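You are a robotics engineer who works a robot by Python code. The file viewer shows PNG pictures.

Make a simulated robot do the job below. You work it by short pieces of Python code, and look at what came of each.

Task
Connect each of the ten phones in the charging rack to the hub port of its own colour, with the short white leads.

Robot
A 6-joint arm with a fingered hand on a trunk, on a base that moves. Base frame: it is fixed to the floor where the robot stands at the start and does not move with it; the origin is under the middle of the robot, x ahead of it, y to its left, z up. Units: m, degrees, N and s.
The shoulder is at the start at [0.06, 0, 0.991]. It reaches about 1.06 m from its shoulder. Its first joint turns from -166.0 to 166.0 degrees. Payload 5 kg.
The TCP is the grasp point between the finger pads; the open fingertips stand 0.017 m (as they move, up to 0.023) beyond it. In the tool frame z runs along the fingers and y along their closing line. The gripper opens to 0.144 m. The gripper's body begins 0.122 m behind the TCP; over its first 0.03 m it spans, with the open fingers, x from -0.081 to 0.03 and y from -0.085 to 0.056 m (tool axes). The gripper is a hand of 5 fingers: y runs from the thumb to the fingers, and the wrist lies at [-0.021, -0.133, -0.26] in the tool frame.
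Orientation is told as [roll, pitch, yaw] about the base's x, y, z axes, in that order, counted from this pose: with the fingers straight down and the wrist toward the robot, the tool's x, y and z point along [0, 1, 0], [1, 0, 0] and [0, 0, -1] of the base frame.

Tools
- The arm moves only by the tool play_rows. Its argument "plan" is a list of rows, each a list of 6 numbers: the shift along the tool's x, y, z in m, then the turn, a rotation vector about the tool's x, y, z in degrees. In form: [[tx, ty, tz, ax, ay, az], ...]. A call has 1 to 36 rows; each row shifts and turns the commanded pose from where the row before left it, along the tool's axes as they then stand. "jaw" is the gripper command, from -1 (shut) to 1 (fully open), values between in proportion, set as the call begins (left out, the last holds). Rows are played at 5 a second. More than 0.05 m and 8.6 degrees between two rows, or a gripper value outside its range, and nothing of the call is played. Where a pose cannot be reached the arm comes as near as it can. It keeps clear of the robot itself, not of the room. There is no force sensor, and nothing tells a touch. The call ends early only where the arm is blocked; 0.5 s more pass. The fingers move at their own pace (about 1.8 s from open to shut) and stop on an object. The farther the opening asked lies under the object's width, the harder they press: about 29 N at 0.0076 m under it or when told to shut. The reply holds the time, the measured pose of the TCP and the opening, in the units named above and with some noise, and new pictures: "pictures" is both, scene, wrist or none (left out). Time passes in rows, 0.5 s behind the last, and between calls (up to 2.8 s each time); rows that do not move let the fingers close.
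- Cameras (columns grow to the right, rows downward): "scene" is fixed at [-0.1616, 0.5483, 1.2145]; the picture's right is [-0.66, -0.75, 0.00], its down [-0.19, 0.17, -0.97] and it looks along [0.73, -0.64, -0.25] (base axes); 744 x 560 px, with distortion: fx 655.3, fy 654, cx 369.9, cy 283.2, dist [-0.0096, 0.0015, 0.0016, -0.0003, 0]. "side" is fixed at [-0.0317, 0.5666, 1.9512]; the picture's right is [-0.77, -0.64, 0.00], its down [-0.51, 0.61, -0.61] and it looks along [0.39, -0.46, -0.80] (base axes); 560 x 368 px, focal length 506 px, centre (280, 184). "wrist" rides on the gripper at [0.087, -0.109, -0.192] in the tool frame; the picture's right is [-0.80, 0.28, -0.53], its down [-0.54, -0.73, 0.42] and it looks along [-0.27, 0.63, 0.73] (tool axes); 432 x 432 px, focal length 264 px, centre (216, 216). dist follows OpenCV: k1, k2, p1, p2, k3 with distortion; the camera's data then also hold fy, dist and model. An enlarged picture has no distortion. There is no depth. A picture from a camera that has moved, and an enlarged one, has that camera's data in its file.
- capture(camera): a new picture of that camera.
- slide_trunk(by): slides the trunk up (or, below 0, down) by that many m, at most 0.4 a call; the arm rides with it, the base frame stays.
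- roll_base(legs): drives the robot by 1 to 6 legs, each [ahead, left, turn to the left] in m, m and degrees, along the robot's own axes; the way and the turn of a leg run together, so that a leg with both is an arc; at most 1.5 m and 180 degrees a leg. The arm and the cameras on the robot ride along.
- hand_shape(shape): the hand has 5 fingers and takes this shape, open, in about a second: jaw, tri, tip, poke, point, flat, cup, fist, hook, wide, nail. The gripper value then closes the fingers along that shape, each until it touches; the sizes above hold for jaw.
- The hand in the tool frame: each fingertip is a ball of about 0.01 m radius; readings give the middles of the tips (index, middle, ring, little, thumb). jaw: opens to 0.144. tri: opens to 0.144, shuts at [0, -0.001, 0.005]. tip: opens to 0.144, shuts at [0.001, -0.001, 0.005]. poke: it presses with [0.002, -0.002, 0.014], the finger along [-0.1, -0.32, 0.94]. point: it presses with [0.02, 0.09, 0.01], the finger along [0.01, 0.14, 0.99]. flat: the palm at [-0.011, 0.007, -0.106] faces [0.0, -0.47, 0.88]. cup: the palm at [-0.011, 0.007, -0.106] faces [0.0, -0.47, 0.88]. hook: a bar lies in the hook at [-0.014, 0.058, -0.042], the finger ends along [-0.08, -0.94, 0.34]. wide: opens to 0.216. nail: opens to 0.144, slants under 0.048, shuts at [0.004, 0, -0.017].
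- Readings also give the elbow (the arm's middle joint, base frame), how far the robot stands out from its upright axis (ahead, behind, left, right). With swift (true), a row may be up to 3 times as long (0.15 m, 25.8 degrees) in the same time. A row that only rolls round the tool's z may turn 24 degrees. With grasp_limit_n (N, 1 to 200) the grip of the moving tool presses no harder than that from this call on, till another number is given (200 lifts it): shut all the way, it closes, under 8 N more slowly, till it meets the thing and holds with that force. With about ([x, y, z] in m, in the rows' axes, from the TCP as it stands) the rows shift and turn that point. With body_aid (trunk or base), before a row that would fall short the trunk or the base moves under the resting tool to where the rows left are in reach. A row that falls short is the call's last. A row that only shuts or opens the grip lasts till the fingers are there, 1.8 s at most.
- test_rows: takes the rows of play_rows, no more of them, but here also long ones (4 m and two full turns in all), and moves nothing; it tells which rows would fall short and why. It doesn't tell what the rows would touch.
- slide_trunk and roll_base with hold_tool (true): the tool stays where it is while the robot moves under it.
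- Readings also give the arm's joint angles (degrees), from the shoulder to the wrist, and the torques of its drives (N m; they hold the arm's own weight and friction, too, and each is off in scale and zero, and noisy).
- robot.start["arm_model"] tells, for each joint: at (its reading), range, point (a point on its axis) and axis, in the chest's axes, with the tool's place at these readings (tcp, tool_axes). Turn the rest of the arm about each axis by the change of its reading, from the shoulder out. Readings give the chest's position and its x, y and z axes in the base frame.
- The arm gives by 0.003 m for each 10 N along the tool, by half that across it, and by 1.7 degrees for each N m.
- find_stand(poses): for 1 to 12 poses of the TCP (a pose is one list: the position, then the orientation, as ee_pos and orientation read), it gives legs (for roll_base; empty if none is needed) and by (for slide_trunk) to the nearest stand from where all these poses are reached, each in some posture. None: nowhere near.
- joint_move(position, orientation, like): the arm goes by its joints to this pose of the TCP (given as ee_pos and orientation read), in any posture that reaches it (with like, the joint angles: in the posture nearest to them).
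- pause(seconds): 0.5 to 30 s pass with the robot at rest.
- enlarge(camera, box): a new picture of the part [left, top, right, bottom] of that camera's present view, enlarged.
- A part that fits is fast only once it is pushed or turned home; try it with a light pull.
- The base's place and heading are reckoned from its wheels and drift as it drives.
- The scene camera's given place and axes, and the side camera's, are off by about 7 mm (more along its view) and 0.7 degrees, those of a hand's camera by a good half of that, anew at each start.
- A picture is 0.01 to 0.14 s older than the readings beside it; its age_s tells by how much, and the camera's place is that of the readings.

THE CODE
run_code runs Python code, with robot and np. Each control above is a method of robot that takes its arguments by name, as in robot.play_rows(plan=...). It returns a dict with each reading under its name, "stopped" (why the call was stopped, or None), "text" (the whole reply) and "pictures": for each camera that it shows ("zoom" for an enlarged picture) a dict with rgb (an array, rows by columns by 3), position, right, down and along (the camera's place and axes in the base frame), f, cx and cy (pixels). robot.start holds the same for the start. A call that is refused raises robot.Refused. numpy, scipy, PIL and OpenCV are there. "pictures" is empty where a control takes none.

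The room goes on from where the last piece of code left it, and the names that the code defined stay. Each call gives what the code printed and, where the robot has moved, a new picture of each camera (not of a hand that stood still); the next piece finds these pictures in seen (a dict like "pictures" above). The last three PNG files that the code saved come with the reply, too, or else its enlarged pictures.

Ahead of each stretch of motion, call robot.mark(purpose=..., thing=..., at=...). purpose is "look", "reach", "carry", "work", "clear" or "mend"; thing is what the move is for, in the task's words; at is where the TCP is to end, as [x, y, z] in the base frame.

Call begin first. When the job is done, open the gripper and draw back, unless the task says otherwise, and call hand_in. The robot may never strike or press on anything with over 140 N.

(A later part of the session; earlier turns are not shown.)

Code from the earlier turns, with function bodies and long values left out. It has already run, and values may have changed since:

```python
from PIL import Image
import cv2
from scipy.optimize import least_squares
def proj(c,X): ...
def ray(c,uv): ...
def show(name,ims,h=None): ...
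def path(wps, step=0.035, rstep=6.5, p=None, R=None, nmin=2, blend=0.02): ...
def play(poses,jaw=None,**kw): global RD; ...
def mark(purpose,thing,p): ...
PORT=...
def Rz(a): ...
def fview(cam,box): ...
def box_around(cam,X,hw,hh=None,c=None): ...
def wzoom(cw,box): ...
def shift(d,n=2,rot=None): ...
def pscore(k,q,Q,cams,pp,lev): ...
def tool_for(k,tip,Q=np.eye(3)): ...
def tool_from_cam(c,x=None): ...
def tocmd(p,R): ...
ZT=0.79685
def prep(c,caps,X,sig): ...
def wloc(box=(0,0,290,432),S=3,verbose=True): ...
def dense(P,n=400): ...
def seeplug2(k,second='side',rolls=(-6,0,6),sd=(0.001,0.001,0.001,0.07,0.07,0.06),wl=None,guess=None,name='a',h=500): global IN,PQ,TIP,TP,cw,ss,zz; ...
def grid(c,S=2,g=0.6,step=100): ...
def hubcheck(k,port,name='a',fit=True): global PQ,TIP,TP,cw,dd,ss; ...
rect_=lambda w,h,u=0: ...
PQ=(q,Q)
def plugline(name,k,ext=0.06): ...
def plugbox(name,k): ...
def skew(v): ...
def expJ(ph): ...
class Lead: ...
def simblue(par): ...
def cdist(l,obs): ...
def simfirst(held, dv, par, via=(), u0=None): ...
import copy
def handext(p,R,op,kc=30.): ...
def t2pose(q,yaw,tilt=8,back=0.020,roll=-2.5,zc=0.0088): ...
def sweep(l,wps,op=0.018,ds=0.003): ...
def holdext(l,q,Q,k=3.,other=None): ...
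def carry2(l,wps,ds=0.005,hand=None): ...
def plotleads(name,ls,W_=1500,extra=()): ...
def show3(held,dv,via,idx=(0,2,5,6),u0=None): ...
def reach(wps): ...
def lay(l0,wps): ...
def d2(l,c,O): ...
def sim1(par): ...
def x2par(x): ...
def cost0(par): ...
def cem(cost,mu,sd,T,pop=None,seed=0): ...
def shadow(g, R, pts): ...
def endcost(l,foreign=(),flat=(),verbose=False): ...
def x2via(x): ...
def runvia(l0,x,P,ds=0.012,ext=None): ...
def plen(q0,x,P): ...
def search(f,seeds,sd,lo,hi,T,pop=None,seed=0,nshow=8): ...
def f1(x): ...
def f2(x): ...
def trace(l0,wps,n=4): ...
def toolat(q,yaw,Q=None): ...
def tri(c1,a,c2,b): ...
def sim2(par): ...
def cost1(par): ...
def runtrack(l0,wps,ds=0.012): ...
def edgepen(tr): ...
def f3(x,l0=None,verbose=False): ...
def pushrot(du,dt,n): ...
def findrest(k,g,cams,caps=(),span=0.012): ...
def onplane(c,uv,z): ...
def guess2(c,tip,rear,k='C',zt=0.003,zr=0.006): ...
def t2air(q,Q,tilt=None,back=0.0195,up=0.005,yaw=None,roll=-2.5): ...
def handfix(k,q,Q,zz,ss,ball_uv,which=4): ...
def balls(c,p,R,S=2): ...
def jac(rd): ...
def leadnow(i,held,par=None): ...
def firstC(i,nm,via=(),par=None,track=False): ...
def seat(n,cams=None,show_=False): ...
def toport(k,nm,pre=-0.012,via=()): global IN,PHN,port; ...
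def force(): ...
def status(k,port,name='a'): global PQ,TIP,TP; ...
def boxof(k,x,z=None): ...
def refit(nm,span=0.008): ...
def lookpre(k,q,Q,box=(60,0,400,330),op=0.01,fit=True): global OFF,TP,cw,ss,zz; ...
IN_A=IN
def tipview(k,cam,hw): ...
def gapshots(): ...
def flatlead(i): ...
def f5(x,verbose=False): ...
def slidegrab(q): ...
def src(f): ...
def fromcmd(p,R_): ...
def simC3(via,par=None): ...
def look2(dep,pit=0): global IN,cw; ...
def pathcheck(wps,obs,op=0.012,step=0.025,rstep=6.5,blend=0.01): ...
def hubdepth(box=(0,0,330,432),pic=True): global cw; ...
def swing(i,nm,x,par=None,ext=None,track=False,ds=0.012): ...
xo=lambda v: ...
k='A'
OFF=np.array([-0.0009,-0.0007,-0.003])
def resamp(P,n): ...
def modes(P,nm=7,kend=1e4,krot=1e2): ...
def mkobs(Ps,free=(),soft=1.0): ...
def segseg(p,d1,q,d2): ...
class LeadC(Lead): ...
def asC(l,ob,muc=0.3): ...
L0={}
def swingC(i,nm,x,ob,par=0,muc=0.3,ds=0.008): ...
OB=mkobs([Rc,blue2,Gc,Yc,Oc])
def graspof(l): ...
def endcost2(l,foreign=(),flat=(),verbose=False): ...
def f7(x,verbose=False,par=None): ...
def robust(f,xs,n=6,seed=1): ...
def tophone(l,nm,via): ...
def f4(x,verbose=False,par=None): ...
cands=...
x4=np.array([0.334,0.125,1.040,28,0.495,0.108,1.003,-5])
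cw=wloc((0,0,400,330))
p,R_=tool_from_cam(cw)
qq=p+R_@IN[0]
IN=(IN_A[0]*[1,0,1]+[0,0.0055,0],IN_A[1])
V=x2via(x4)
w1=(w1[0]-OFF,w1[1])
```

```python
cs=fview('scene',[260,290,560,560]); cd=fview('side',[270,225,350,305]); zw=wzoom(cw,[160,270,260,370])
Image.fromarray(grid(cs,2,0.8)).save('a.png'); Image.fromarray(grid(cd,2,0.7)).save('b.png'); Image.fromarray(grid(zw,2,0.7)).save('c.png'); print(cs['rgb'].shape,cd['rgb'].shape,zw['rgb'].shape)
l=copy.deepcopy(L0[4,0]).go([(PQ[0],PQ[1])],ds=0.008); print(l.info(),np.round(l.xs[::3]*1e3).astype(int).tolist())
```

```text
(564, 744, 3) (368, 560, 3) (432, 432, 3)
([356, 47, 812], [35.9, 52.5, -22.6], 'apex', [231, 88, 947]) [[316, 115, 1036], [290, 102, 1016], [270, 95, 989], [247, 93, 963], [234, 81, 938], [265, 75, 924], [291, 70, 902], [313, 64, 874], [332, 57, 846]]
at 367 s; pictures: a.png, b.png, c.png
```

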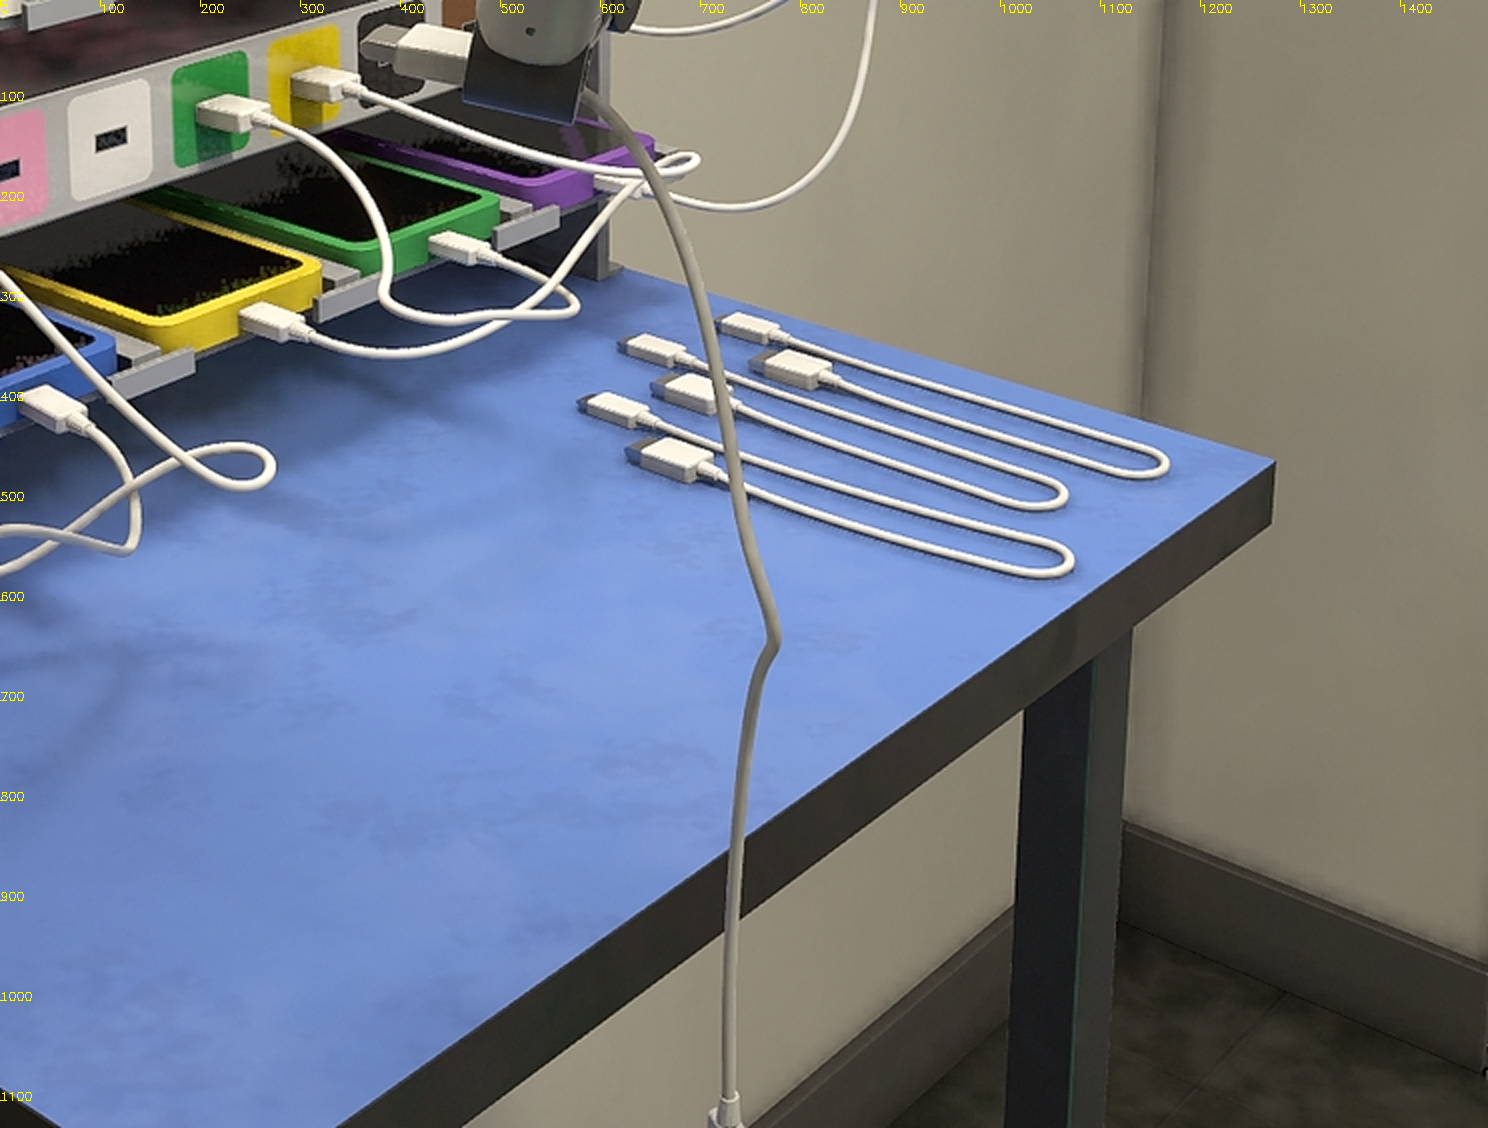

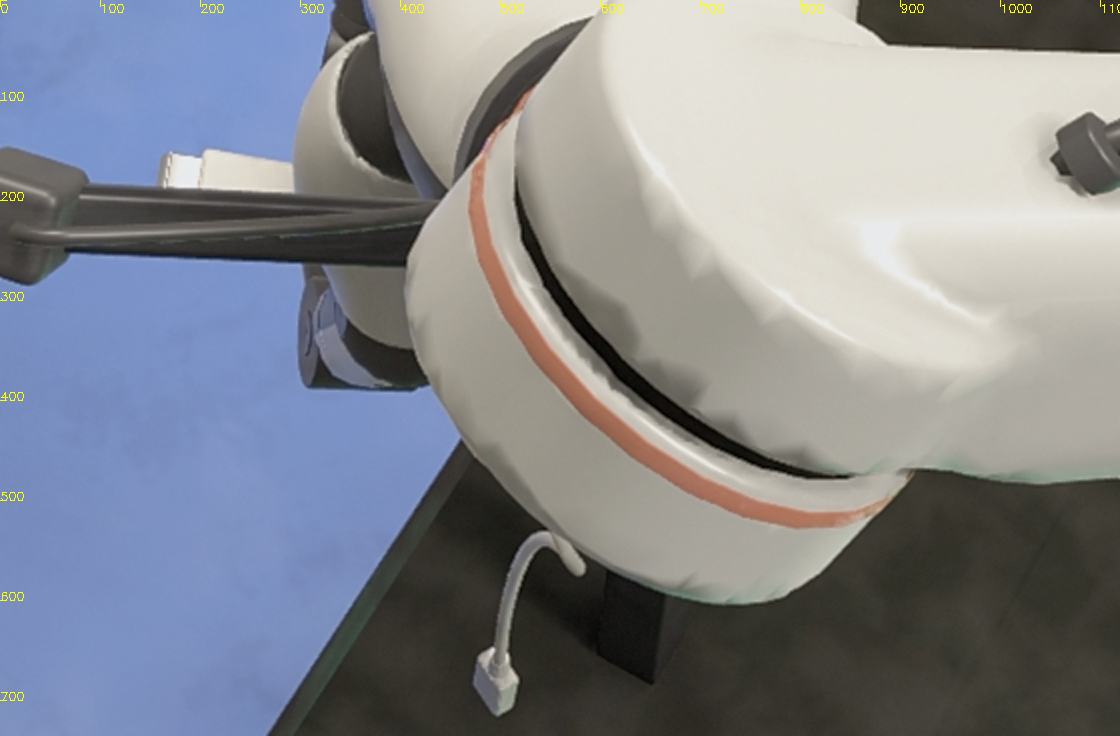

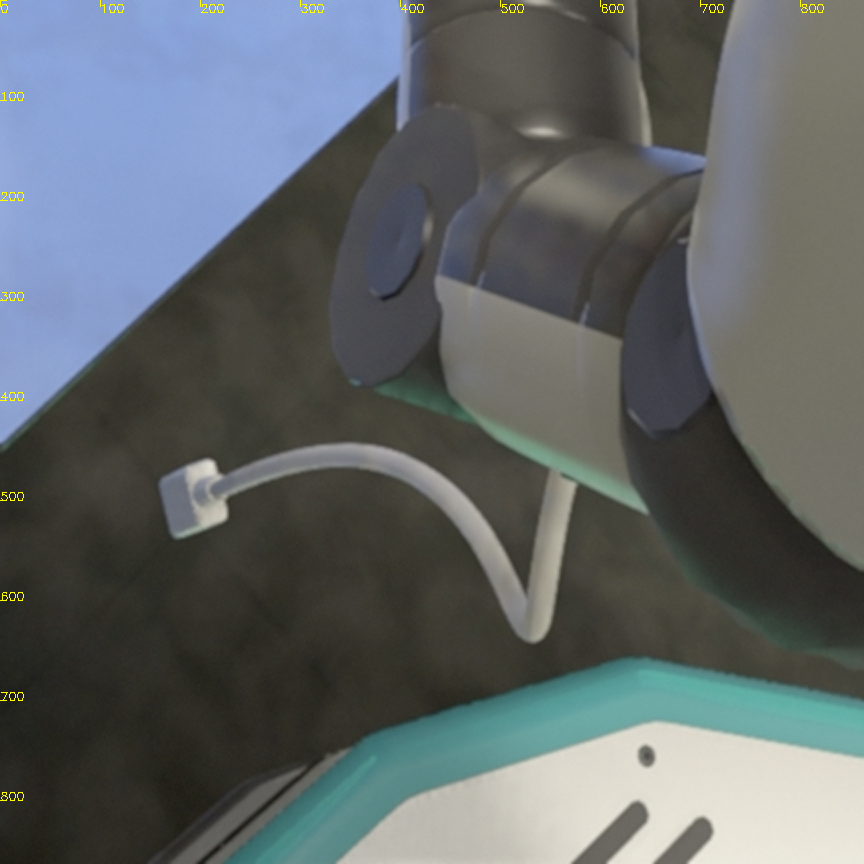

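```python
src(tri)
def tri3(obs):
    A_=np.zeros((3,3)); b_=np.zeros(3)
    for c,uv in obs:
        d=ray(c,np.array(uv,float)); M=np.eye(3)-np.outer(d,d); A_+=M; b_+=M@c['p']
    X=np.linalg.solve(A_,b_); print(np.round(X*1e3,1),[np.round(np.linalg.norm(np.cross(X-c['p'],ray(c,np.array(uv,float))))*1e3,1) for c,uv in obs]); return X
Xc=tri3([(cs,np.array((729,1098))/2),(cd,np.array((503,650))/2),(zw,np.array((222,488))/2)])
Xk=tri3([(cs,np.array((775,642))/2),(cd,np.array((578,570))/2),(zw,np.array((530,632))/2)])
ZT0=ZT
def hang(l):
    global ZT
    ZT=0.3
    try:
        for _ in range(25): Lead.step(l,l.q,l.Q)
    finally: ZT=ZT0
    return l
H4=[]
for par in range(3):
    l=hang(copy.deepcopy(L0[4,par]).go([(PQ[0],PQ[1])],ds=0.008)); H4.append(l); print(l.info(),np.round(l.xs[[11,12,13,-1]]*1e3).astype(int).tolist())
ims=[]
for c in (cs,cd,zw):
    im=c['rgb'].copy()
    for l in H4[:1]:
        cv2.polylines(im,[(proj(c,l.xs)+.5).astype(np.int32)],False,(255,0,0),1); P=l.X[-12:]; cv2.polylines(im,[(proj(c,P[[0,1,3,2]])+.5).astype(np.int32)],True,(255,255,0),1)
    ims.append(im)
show('a',ims,480)
```

```text
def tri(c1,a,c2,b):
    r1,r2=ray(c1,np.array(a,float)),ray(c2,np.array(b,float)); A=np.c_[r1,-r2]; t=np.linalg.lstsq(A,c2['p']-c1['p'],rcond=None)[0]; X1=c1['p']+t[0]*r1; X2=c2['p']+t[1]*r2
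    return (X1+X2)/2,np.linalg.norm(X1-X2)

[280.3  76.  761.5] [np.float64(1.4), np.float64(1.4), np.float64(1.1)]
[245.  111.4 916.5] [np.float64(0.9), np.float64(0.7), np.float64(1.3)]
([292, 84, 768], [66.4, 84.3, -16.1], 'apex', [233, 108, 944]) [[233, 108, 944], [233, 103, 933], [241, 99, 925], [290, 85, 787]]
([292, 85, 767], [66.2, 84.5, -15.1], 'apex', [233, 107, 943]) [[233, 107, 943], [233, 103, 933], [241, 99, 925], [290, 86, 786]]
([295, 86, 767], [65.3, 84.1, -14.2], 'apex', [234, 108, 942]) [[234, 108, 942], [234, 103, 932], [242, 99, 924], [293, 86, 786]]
at 367 s; pictures: a.png
```

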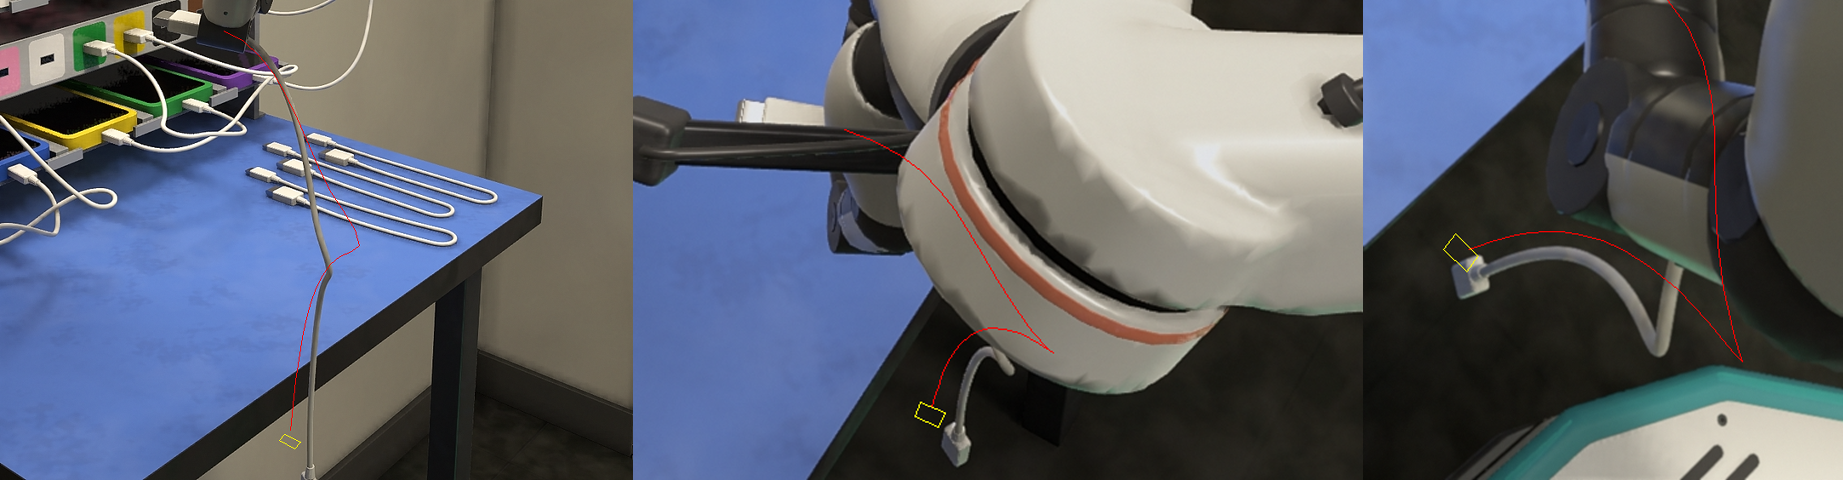

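```python
zw2=wzoom(cw,box_around('wrist',Xc-[0,0,0.018],14)); cd2=fview('side',box_around('side',Xc-[0,0,0.018],14)); cs2=fview('scene',box_around('scene',Xc-[0,0,0.01],24))
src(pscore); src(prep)
show('a',[grid(zw2,1),grid(cd2,1),grid(cs2,1)],500)
```

```text
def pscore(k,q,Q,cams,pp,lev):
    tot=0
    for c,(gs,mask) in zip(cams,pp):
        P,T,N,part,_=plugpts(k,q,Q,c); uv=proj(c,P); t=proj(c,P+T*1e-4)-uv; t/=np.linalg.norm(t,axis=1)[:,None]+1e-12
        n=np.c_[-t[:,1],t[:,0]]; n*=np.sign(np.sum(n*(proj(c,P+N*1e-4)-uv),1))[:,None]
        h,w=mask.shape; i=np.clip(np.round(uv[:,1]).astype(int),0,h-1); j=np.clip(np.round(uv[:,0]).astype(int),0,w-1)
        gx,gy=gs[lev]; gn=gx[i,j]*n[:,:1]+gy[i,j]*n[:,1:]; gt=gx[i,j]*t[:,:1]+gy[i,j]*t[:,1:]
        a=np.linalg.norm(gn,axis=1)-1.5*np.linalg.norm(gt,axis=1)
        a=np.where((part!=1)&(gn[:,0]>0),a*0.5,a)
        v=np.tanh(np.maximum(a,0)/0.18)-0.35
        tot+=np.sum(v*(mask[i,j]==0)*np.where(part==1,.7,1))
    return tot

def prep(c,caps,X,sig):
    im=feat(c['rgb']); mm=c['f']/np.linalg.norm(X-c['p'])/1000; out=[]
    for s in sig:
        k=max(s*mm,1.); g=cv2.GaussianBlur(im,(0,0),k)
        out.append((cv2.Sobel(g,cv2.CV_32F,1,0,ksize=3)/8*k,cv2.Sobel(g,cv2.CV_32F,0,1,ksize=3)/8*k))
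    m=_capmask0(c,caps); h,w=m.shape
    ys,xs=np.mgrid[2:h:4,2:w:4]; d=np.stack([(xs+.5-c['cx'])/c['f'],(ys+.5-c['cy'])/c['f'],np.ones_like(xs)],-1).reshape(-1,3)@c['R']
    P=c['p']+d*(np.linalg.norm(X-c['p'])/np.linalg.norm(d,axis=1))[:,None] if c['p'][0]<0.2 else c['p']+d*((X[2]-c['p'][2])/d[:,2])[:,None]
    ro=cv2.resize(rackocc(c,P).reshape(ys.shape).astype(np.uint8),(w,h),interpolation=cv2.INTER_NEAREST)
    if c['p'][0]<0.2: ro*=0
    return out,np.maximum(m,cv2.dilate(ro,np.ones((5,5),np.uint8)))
at 367 s; pictures: a.png
```

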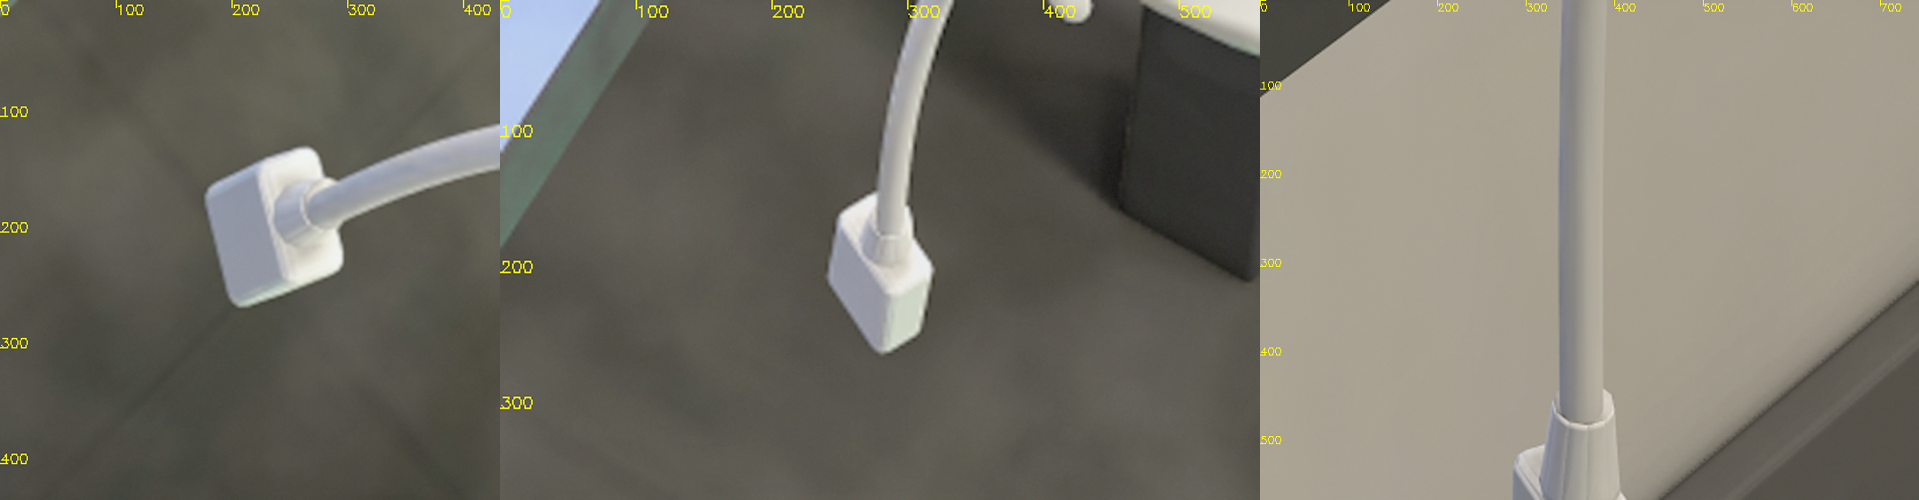

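```python
d1=onplane(zw2,(249,244),0.7535)-onplane(zw2,(226,143),0.7535); d2=onplane(cd2,(285.5,215),0.7535)-onplane(cd2,(249,157),0.7535)
a1,a2=[np.degrees(np.arctan2(d[1],d[0])) for d in (d1,d2)]; print(a1,a2,np.linalg.norm(d1),np.linalg.norm(d2), 'sim',np.degrees(np.arctan2(*H4[0].fQ[1::-1,1])))
WD=((a1+a2)/2)
sp=np.array([(605,103),(640,150),(675,220),(700,300),(720,385),(735,480),(748,560),(770,620),(775,642),(762,675),(748,730),(738,850),(732,970),(729,1098)])/2; spd=dense(sp,200)
def hangstate(x,par):
    global ZT
    F,tw,L=x[:3]; l=copy.deepcopy(H4[par]); l.l=L/l.N; l.pp[:,0]+=np.radians(tw)/(l.N+1); ZT=0.3
    try:
        def ext(X):
            f=np.zeros_like(X); f[-12:-4,2]=-F/8; return f,np.full_like(X,0.05)
        for _ in range(6): Lead.step(l,l.q,l.Q,ext=ext)
        for _ in range(10): Lead.step(l,l.q,l.Q)
    finally: ZT=ZT0
    return l
def hres(x,par):
    l=hangstate(x,par); uv=proj(cs,l.xs[2:]); e=np.linalg.norm(uv[:,None]-spd[None],axis=2).min(1)*0.33
    w=(np.degrees(np.arctan2(*l.fQ[1::-1,1]))-WD+90)%180-90; kk=np.linalg.norm(dense(l.xs,200)-Xk,axis=1).min()
    return np.r_[(l.xs[-1]-Xc)*1e3/2,w/4,kk*1e3/2,e/6,(x[2]-.305)/.004]
HS=[]
for par in range(3):
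    s_=least_squares(hres,[0.1,0,0.305],args=(par,),x_scale=[.05,20,.004],diff_step=None,jac=lambda x,par:np.stack([(hres(x+d,par)-hres(x-d,par))/2/d.sum() for d in np.diag([.01,4,.001])],1),max_nfev=10)
    l=hangstate(s_.x,par); HS.append(l); print(np.round(s_.x,3),np.round(s_.fun[:5],1),l.info())
ims=[]
for c in (cs,cd,zw):
    im=c['rgb'].copy()
    for l in HS[:1]:
        cv2.polylines(im,[(proj(c,l.xs)+.5).astype(np.int32)],False,(255,0,0),1); P=l.X[-12:]; cv2.polylines(im,[(proj(c,P[[0,1,3,2]])+.5).astype(np.int32)],True,(255,255,0),1)
    ims.append(im)
show('a',ims,480)
```

```text
151.03849480314497 150.92714252294448 0.011191653950144927 0.011266190415232571 sim 7.606823963313974
[-0.013 22.894  0.323] [ 3.8  2.7  1.  -0.6  2.2] ([289, 81, 745], [85.6, 85.2, -35.8], 'apex', [239, 118, 919])
[-0.003 29.287  0.321] [ 3.1  2.4  2.1 -1.4  1.6] ([288, 80, 747], [89.1, 85.3, -35.7], 'apex', [239, 117, 921])
[-0.026 29.61   0.318] [ 5.2  2.7  3.4 -1.   1.6] ([292, 80, 749], [88.4, 84.6, -34.7], 'apex', [241, 118, 920])
at 367 s; pictures: a.png
```

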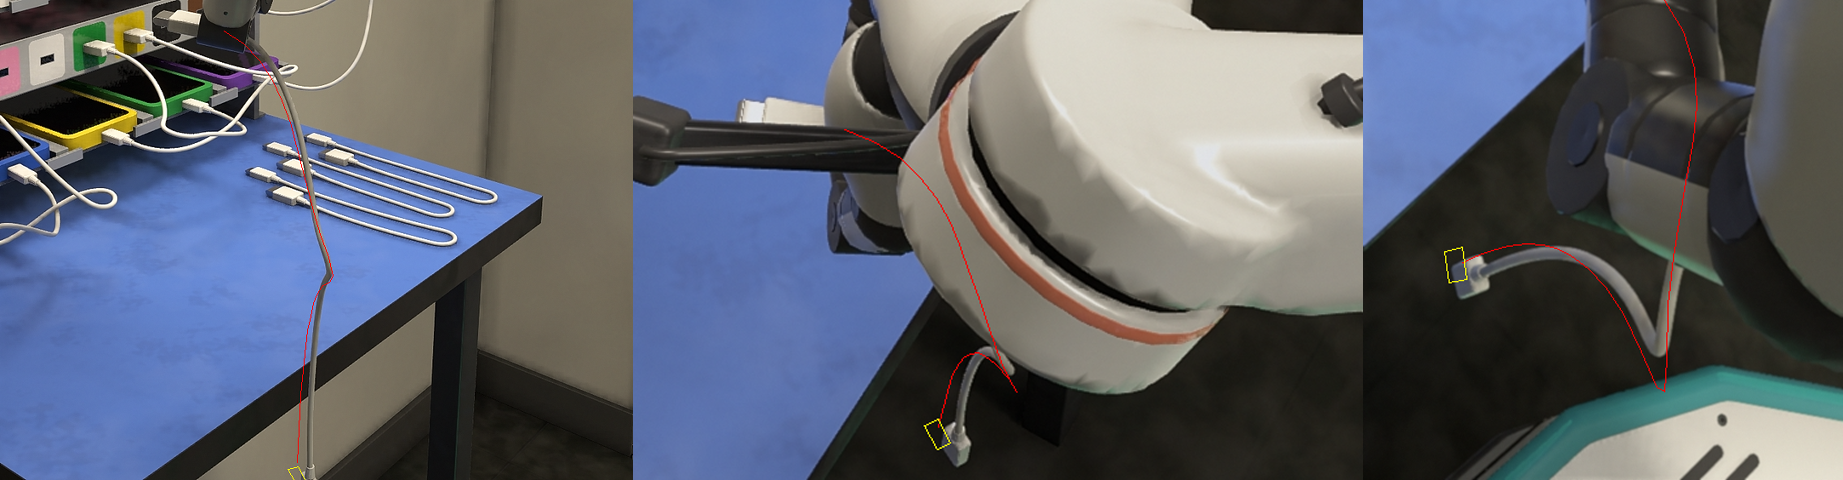

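```python
for F in (0.02,0.05,0.1,0.15,0.25):
    for tw in (0,25):
        r=hres(np.array([F,tw,0.305]),0); print(F,tw,np.round(r[:5],1),round(float((r**2).sum()),1))
```

```text
0.02 0 [5.9 4.3 5.9 1.6 2.7] 123.8
0.02 25 [ 4.7  3.1  4.4 -6.2  7.8] 191.1
0.05 0 [ 6.6  5.3  0.2 -2.6  9.2] 233.1
0.05 25 [ 5.4  4.4 -0.5 -9.7 13.4] 415.1
0.1 0 [12.3  5.6 -3.1 -3.9 14.5] 595.0
0.1 25 [  8.9   3.7  -3.4 -10.7  17. ] 665.3
0.15 0 [16.   5.8 -5.3 -4.2 17.7] 904.4
0.15 25 [ 12.1   2.9  -5.  -10.7  19.6] 886.8
0.25 0 [19.2  5.7 -5.  -3.9 20.9] 1226.7
0.25 25 [ 14.1   3.   -7.3 -11.2  22.5] 1153.2
at 367 s; pictures: none, as the robot has not moved
```

```python
def hang2(l,q,Q,n=8):
    global ZT
    l=copy.deepcopy(l); ZT=0.3
    try: l.go([(q,Q)],ds=0.02,dr=10); [Lead.step(l,l.q,l.Q) for _ in range(n)]
    finally: ZT=ZT0
    return l
HS=[hangstate(np.array(x),p_) for x,p_ in (([0.032,0,0.307],0),([0.02,6,0.311],1),([0.035,-6,0.305],2))]
q1=np.array([0.355,0.115,1.128]); LF=[hang2(l,q1,Rz(np.radians(15))) for l in HS]
for l in LF: print(l.info(),round(l.X[:,2].min()*1e3))
print(reach([(lambda t:(t[0]-OFF,t[1]))(toolat(q1,15))]))
def fh(x,verbose=False,par=None):
    P=PORT['Hpink']-[0.011,0,0]
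    try: l=asC(LF[np.random.randint(3) if par is None else par],OB,np.random.choice([.2,.4,.7])).go(x2via(np.array(x))+[(P-[0.035,0,0],0),(P,0)],ds=0.01,dr=4)
    except np.linalg.LinAlgError: return 1e3
    T=np.array(l.tr)[:,-4:].mean(1); T=T[T[:,2]<ZT+0.006]; ed=(min(T[:,0].min()-.352,0)/.008)**2 if len(T) else 0
    c=endcost2(l,l.loops(),(),verbose)+ed+(l.amax/0.025)**2+plen(q1,x,PORT['Hpink'])/0.12+(max(0.02-l.fq[1],0)/0.04)**2+3*(l.fQ[2,2]<0)
    return (c,l) if verbose else c
lo=np.array([0.38,-0.03,1.04,-50,0.44,-0.03,0.95,-50]); hi=np.array([0.50,0.20,1.14,60,0.54,0.16,1.08,60])
seeds=[[0.43,0.11,1.12,0,0.50,0.09,1.01,-5],[0.43,0.11,1.12,-30,0.50,0.09,1.01,-25],[0.43,0.07,1.12,15,0.50,0.12,1.02,10],[0.44,0.10,1.11,15,0.52,0.05,1.0,0]]
poph=search(fh,seeds,np.array([.02,.03,.015,15,.02,.03,.025,15]),lo,hi,170)
```

```text
([306, 85, 842], [80.3, 85.1, -46.6], 'apex', [269, 125, 1012]) 824
([307, 85, 852], [72.3, 84.8, -29.0], 'apex', [255, 116, 1020]) 835
([308, 86, 839], [78.4, 85.1, -46.2], 'apex', [272, 124, 1010]) 822
ok
488
5.7 [([462, 93, 1122], -4), ([533, 97, 1063], -15)]
5.7 [([447, 90, 1137], -8), ([537, 97, 1067], -8)]
5.8 [([442, 82, 1140], -2), ([527, 90, 1075], -10)]
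5.9 [([448, 83, 1140], -8), ([524, 96, 1070], -12)]
5.9 [([446, 85, 1140], -6), ([530, 92, 1070], -11)]
5.9 [([461, 95, 1124], 1), ([534, 95, 1067], -19)]
5.9 [([464, 104, 1121], -7), ([539, 87, 1074], -19)]
5.9 [([431, 89, 1140], -2), ([540, 101, 1073], -15)]
at 367 s; pictures: scene, wrist, side
```

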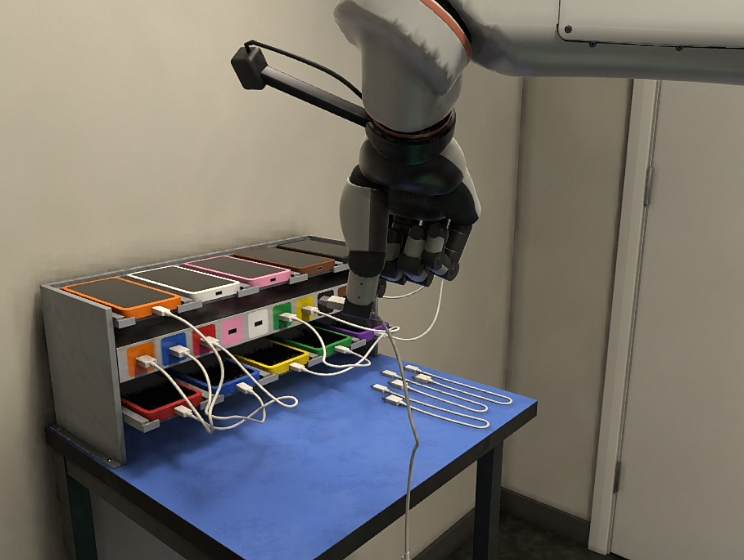

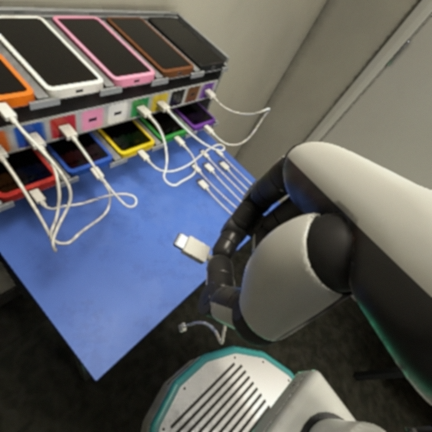

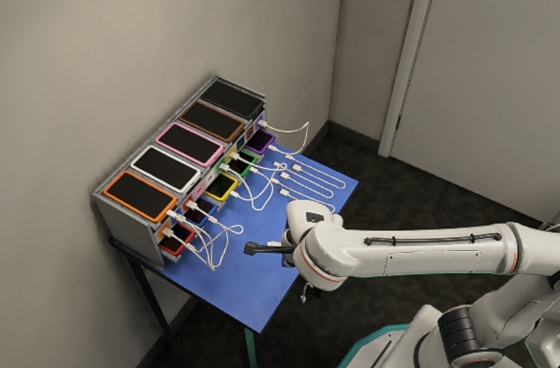

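```python
rbh=robust(fh,[x for c,x in poph[:48:4]],9)
ls=[fh(rbh[0][2],True,p_)[1] for p_ in range(3)]
plotleads('a',ls,extra=ls[0].loops()+[np.array(l.tr)[:,-4:].mean(1) for l in ls])
W=[(lambda t:(t[0]-OFF,t[1]))(toolat(a,b)) for a,b in [(q1,15)]+x2via(rbh[0][2])+[(PORT['Hpink']-[0.046,0,0],0),(PORT['Hpink']-[0.003,0,0],0)]]
print(reach(W))
```

```text
15.8 45.2 [([429, 70, 1114], 1), ([534, 78, 1062], 0)] 372,7,r15,y197 435,34,r90,y167 363,17,r6,y193 363,21,r13,y190 451,25,r142,y168 361,27,r3,y189 359,29,r13,y187 428,29,r109,y170 363,13,r4,y194
17.6 41.4 [([450, 85, 1133], -3), ([540, 94, 1061], -31)] 384,18,r6,y198 443,81,r85,y144 358,39,r3,y185 372,33,r6,y189 446,75,r85,y146 369,17,r4,y195 373,24,r7,y192 443,77,r85,y147 367,19,r4,y193
19.3 41.8 [([462, 93, 1122], -4), ([533, 97, 1063], -15)] 432,67,r177,y123 452,82,r85,y141 366,17,r4,y194 370,25,r8,y191 449,69,r83,y148 368,11,r5,y196 419,73,r178,y129 448,81,r82,y143 370,9,r5,y197
20.2 41.5 [([458, 81, 1131], 4), ([522, 88, 1039], -11)] 365,21,r13,y191 444,54,r86,y156 376,-4,r7,y203 422,42,r115,y158 432,51,r87,y160 367,10,r6,y196 374,8,r12,y197 432,65,r86,y154 375,7,r6,y199
20.5 45.9 [([483, 60, 1098], -24), ([527, 99, 1080], -8)] 430,67,r176,y120 457,67,r84,y146 385,-7,r8,y207 432,75,r177,y119 441,47,r89,y160 370,8,r7,y197 381,-4,r15,y203 461,103,r78,y131 364,18,r4,y193
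20.7 45.8 [([429, 87, 1122], 4), ([540, 93, 1064], 5)] 429,53,r172,y150 438,57,r87,y156 415,65,r178,y126 369,16,r13,y193 449,52,r88,y155 365,20,r4,y192 365,28,r10,y188 453,66,r83,y148 364,23,r4,y191
21.2 46.6 [([453, 78, 1117], 2), ([533, 107, 1064], -3)] 436,56,r171,y147 446,41,r88,y162 365,18,r4,y193 368,21,r11,y191 457,58,r84,y150 359,33,r3,y187 383,-5,r15,y204 445,49,r88,y158 371,1,r7,y200
21.2 38.2 [([446, 79, 1121], -5), ([518, 134, 1080], 2)] 418,79,r176,y138 465,99,r76,y130 358,26,r4,y189 446,91,r174,y123 449,90,r81,y139 375,2,r6,y201 440,90,r176,y118 452,86,r81,y140 370,6,r7,y198
([366, 16, 801], [14.8, 1.8, -166.8], 'apex', [384, 20, 802]) {'roll': 1.0, 'pitch': 0.0, 'yaw': 1.7, 'edge': 0.0, 'own': 0.0, 'for': 0.0, 'flat': 0.0, 'rack': 0.0}
([438, 39, 804], [90.6, 12.7, 165.0], 'apex', [456, 34, 808]) {'roll': 35.5, 'pitch': 0.1, 'yaw': 1.2, 'edge': 0.0, 'own': 1.5, 'for': 0.9, 'flat': 0.0, 'rack': 0.8}
([362, 20, 800], [4.0, 1.2, -167.8], 'apex', [380, 24, 800]) {'roll': 0.1, 'pitch': 0.0, 'yaw': 1.6, 'edge': 0.0, 'own': 0.0, 'for': 0.0, 'flat': 0.0, 'rack': 0.0}
ok
at 367 s; pictures: scene, wrist, side, a.png
```

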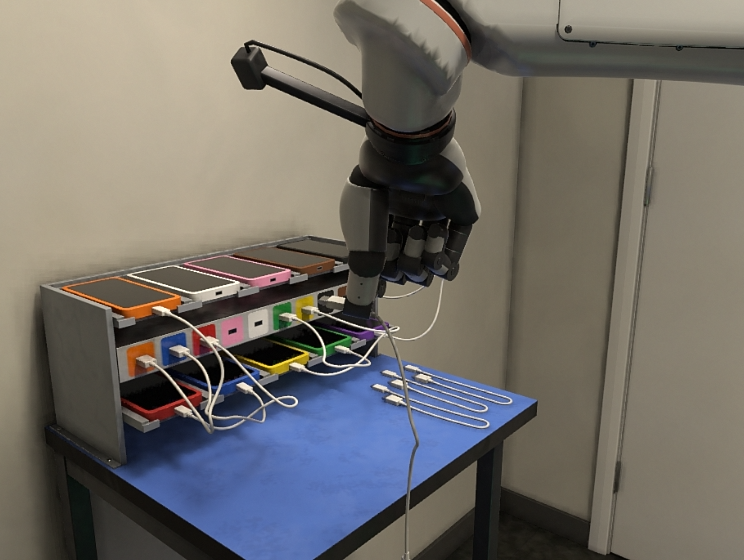

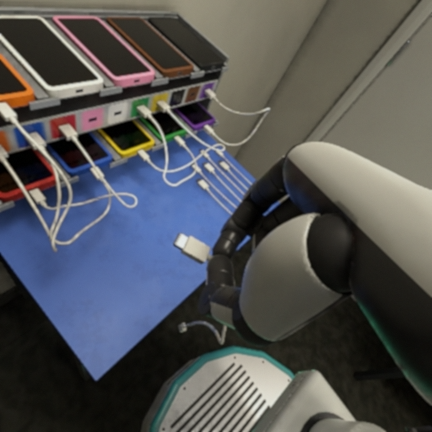

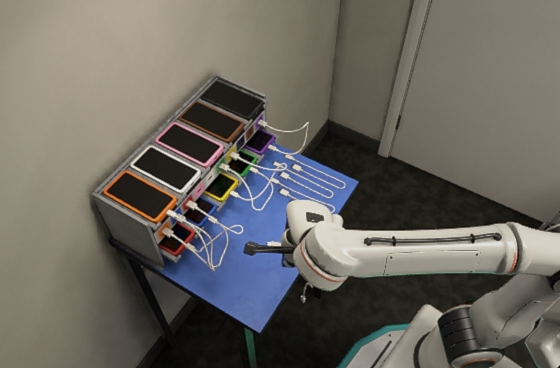

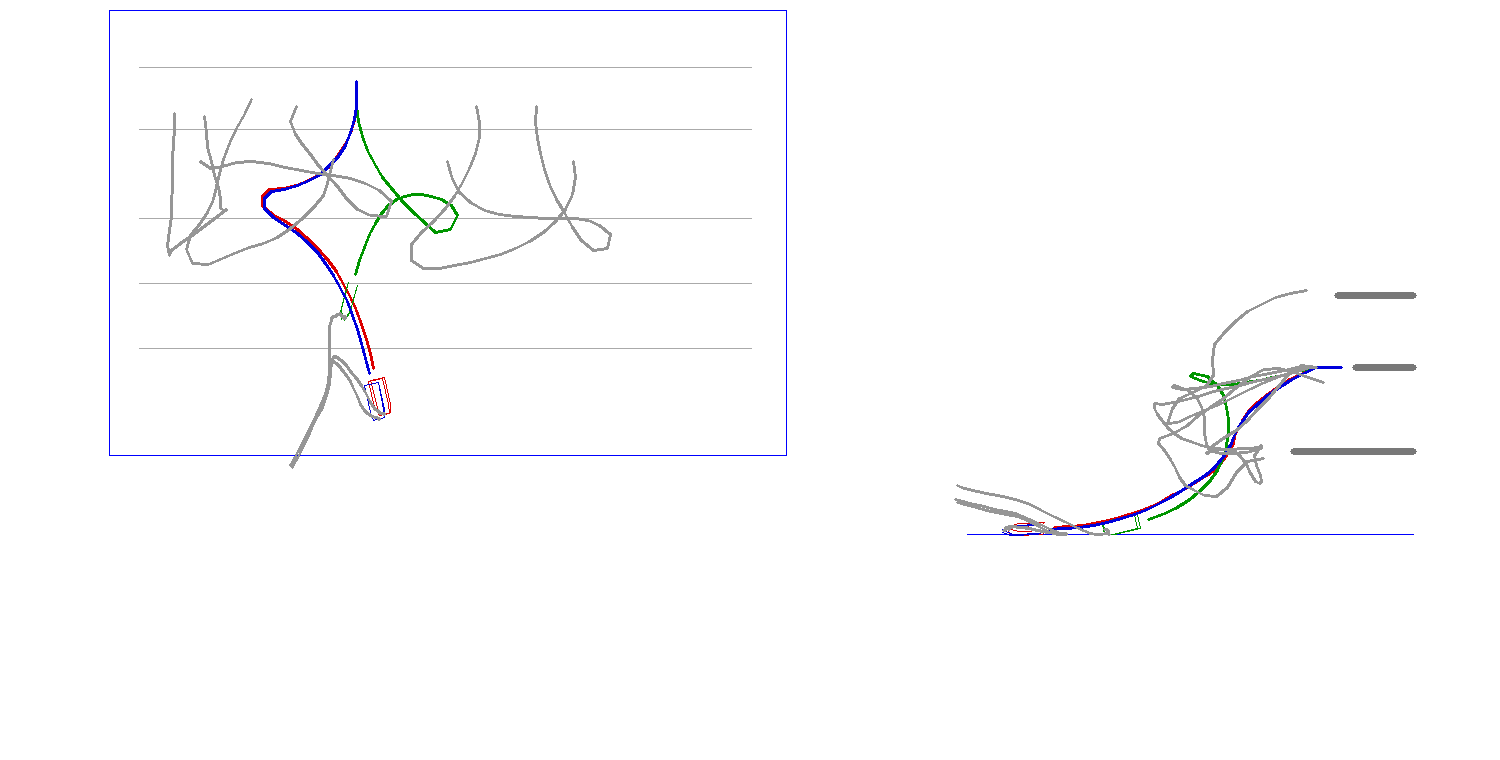

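```python
cs=fview('scene',[260,290,560,560]); cd=fview('side',[280,265,330,315]); zw=wzoom(cw,[160,280,250,370])
Image.fromarray(grid(cs,1,0.8,50)).save('a.png'); Image.fromarray(grid(cd,2,0.7)).save('b.png'); Image.fromarray(grid(zw,2,0.7)).save('c.png')
print(np.round(np.degrees(H4[0].pp),1).tolist())
```

```text
[[0.0, 0.7, -0.0], [0.0, 0.0, 0.0], [0.0, 0.0, 0.0], [0.0, 0.0, 0.0], [0.0, 0.0, 0.0], [0.0, 0.0, 0.0], [0.0, 0.0, 0.0], [0.0, 0.0, 0.0], [0.0, 0.0, 0.0], [0.0, 0.0, 0.0], [0.0, 0.0, 45.8], [0.0, 0.0, 55.5], [0.0, 0.0, 55.5], [0.0, 0.0, 23.1], [0.0, 0.0, 0.0], [0.0, 0.0, 0.0], [0.0, 0.0, 0.0], [0.0, 0.0, 0.0], [0.0, 0.0, 0.0], [0.0, 0.0, 0.0], [0.0, 0.0, 0.0], [0.0, 0.0, 0.0], [0.0, 0.0, 0.0], [0.0, 0.0, 0.0], [0.0, 0.0, 0.0], [0.0, 0.0, 0.0], [0.0, 0.0, 0.0]]
at 367 s; pictures: a.png, b.png, c.png
```

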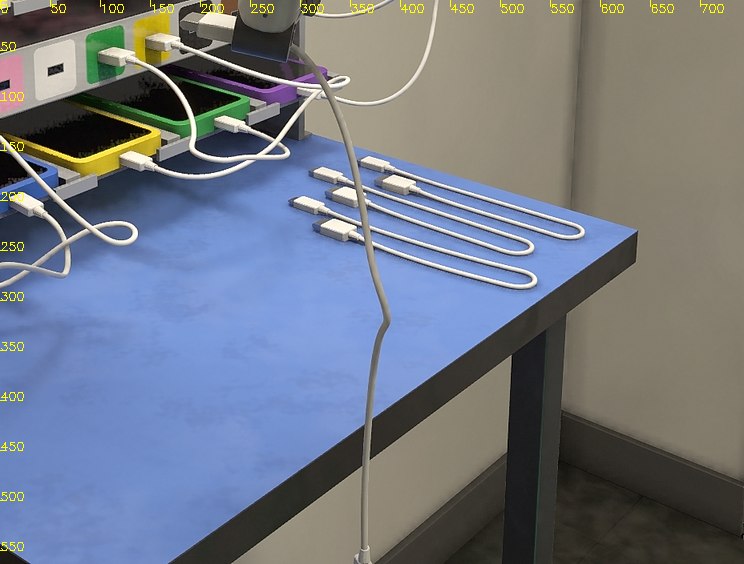

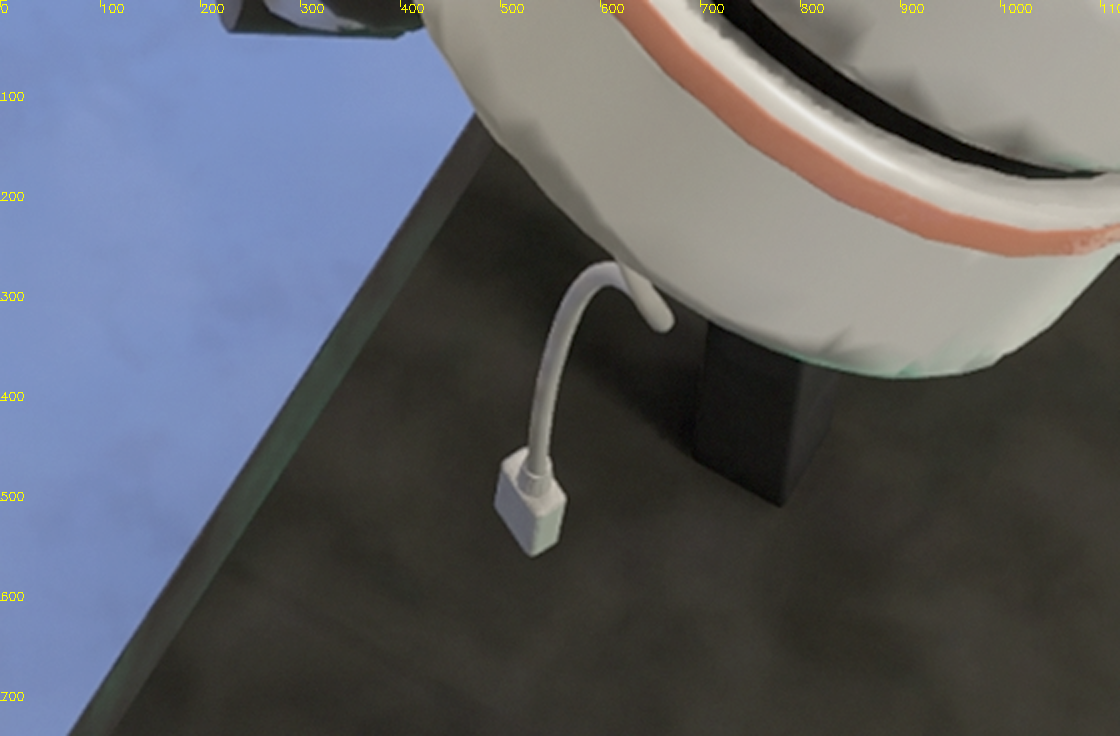

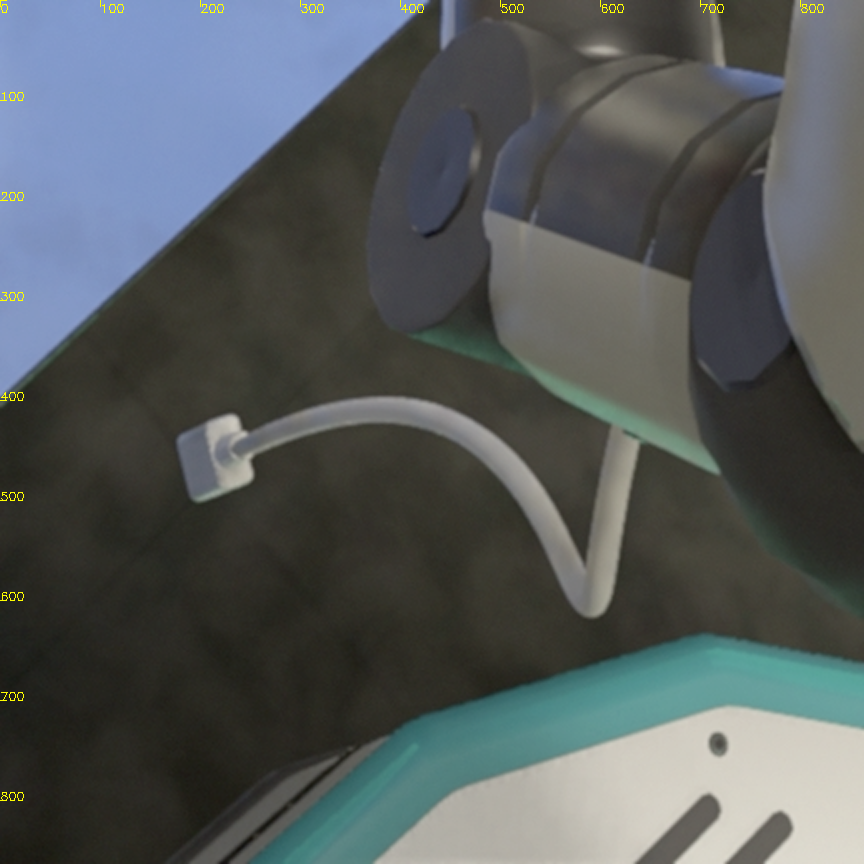

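```python
spw=dense(np.array([(625,430),(612,500),(603,570),(592,605),(570,570),(535,510),(490,450),(440,418),(380,408),(310,420),(245,444)])/2,200)
spd2=dense(np.array([(630,270),(650,300),(662,320),(648,298),(625,277),(600,273),(570,310),(550,370),(541,430),(537,470)])/2,200)
mm=lambda c,X:np.linalg.norm(X-c['p'],axis=-1)/c['f']*1e3
def hangstate2(x,par):
    global ZT
    sk,tw,by,bz,sh,L,es=x; l=copy.deepcopy(H4[par]); l.par=dict(l.par); l.par['EI']*=es; l.par['GJ']*=es; l.l=L/l.N
    l.pp[9:15,2]*=sk; l.pp[:,0]+=np.radians(tw)/(l.N+1); l.pp[:3,1]+=np.radians(by)/3; l.pp[:3,2]+=np.radians(bz)/3; ZT=0.3
    try:
        q_=H4[par].q-H4[par].Q[:,0]*sh
        for _ in range(9): Lead.step(l,q_,l.Q)
    finally: ZT=ZT0
    return l
def hres2(x,par):
    l=hangstate2(x,par); D=dense(l.xs,160); r=[]
    for c,s_ in ((cs,spd[::12]),(zw,spw[::16]),(cd,spd2[::20])):
        d=np.linalg.norm(proj(c,D)[None]-s_[:,None],axis=2); j=d.argmin(1); r.append(np.sqrt(d.min(1)**2+4)*mm(c,D[j])/3)
    w=(np.degrees(np.arctan2(*l.fQ[1::-1,1]))-WD+90)%180-90
    return np.r_[(l.xs[-1]-Xc)*1e3/1.5,w/3,np.concatenate(r),(x-[1,0,0,0,0.004,0.305,1])/[.2,20,15,15,.003,.003,.15]]
HS=[]; st=np.array([.02,3,3,3,.001,.001,.03])
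for par in range(3):
    s_=least_squares(hres2,[0.8,0,0,0,0.004,0.305,1],args=(par,),x_scale=st,jac=lambda x,par:np.stack([(hres2(x+d,par)-hres2(x-d,par))/2/d.sum() for d in np.diag(st)],1),max_nfev=12)
    l=hangstate2(s_.x,par); HS.append(l); print(np.round(s_.x,3),np.round(s_.fun[:4],1),round(s_.cost,1),l.info())
ims=[]
for c in (cs,cd,zw):
    im=c['rgb'].copy()
    for l in HS[:1]:
        cv2.polylines(im,[(proj(c,l.xs)+.5).astype(np.int32)],False,(255,0,0),1); P=l.X[-12:]; cv2.polylines(im,[(proj(c,P[[0,1,3,2]])+.5).astype(np.int32)],True,(255,255,0),1)
    ims.append(im)
show('a',ims,480)
```

```text
[ 0.672 -5.543  4.983  3.65   0.005  0.305  1.127] [ 0.5  1.8  0.4 -0.8] 8.9 ([282, 78, 743], [79.2, 85.3, -42.3], 'apex', [248, 111, 929])
[ 0.671 -4.864 11.561  2.942  0.005  0.306  1.157] [ 0.6  1.9  0.3 -1. ] 10.0 ([282, 78, 743], [80.1, 85.3, -42.0], 'apex', [248, 112, 929])
[ 0.686 -3.154  2.121  3.812  0.007  0.305  1.099] [ 0.8  1.6  0.  -1.2] 9.6 ([283, 77, 743], [80.9, 85.2, -41.7], 'apex', [247, 112, 927])
at 367 s; pictures: a.png
```

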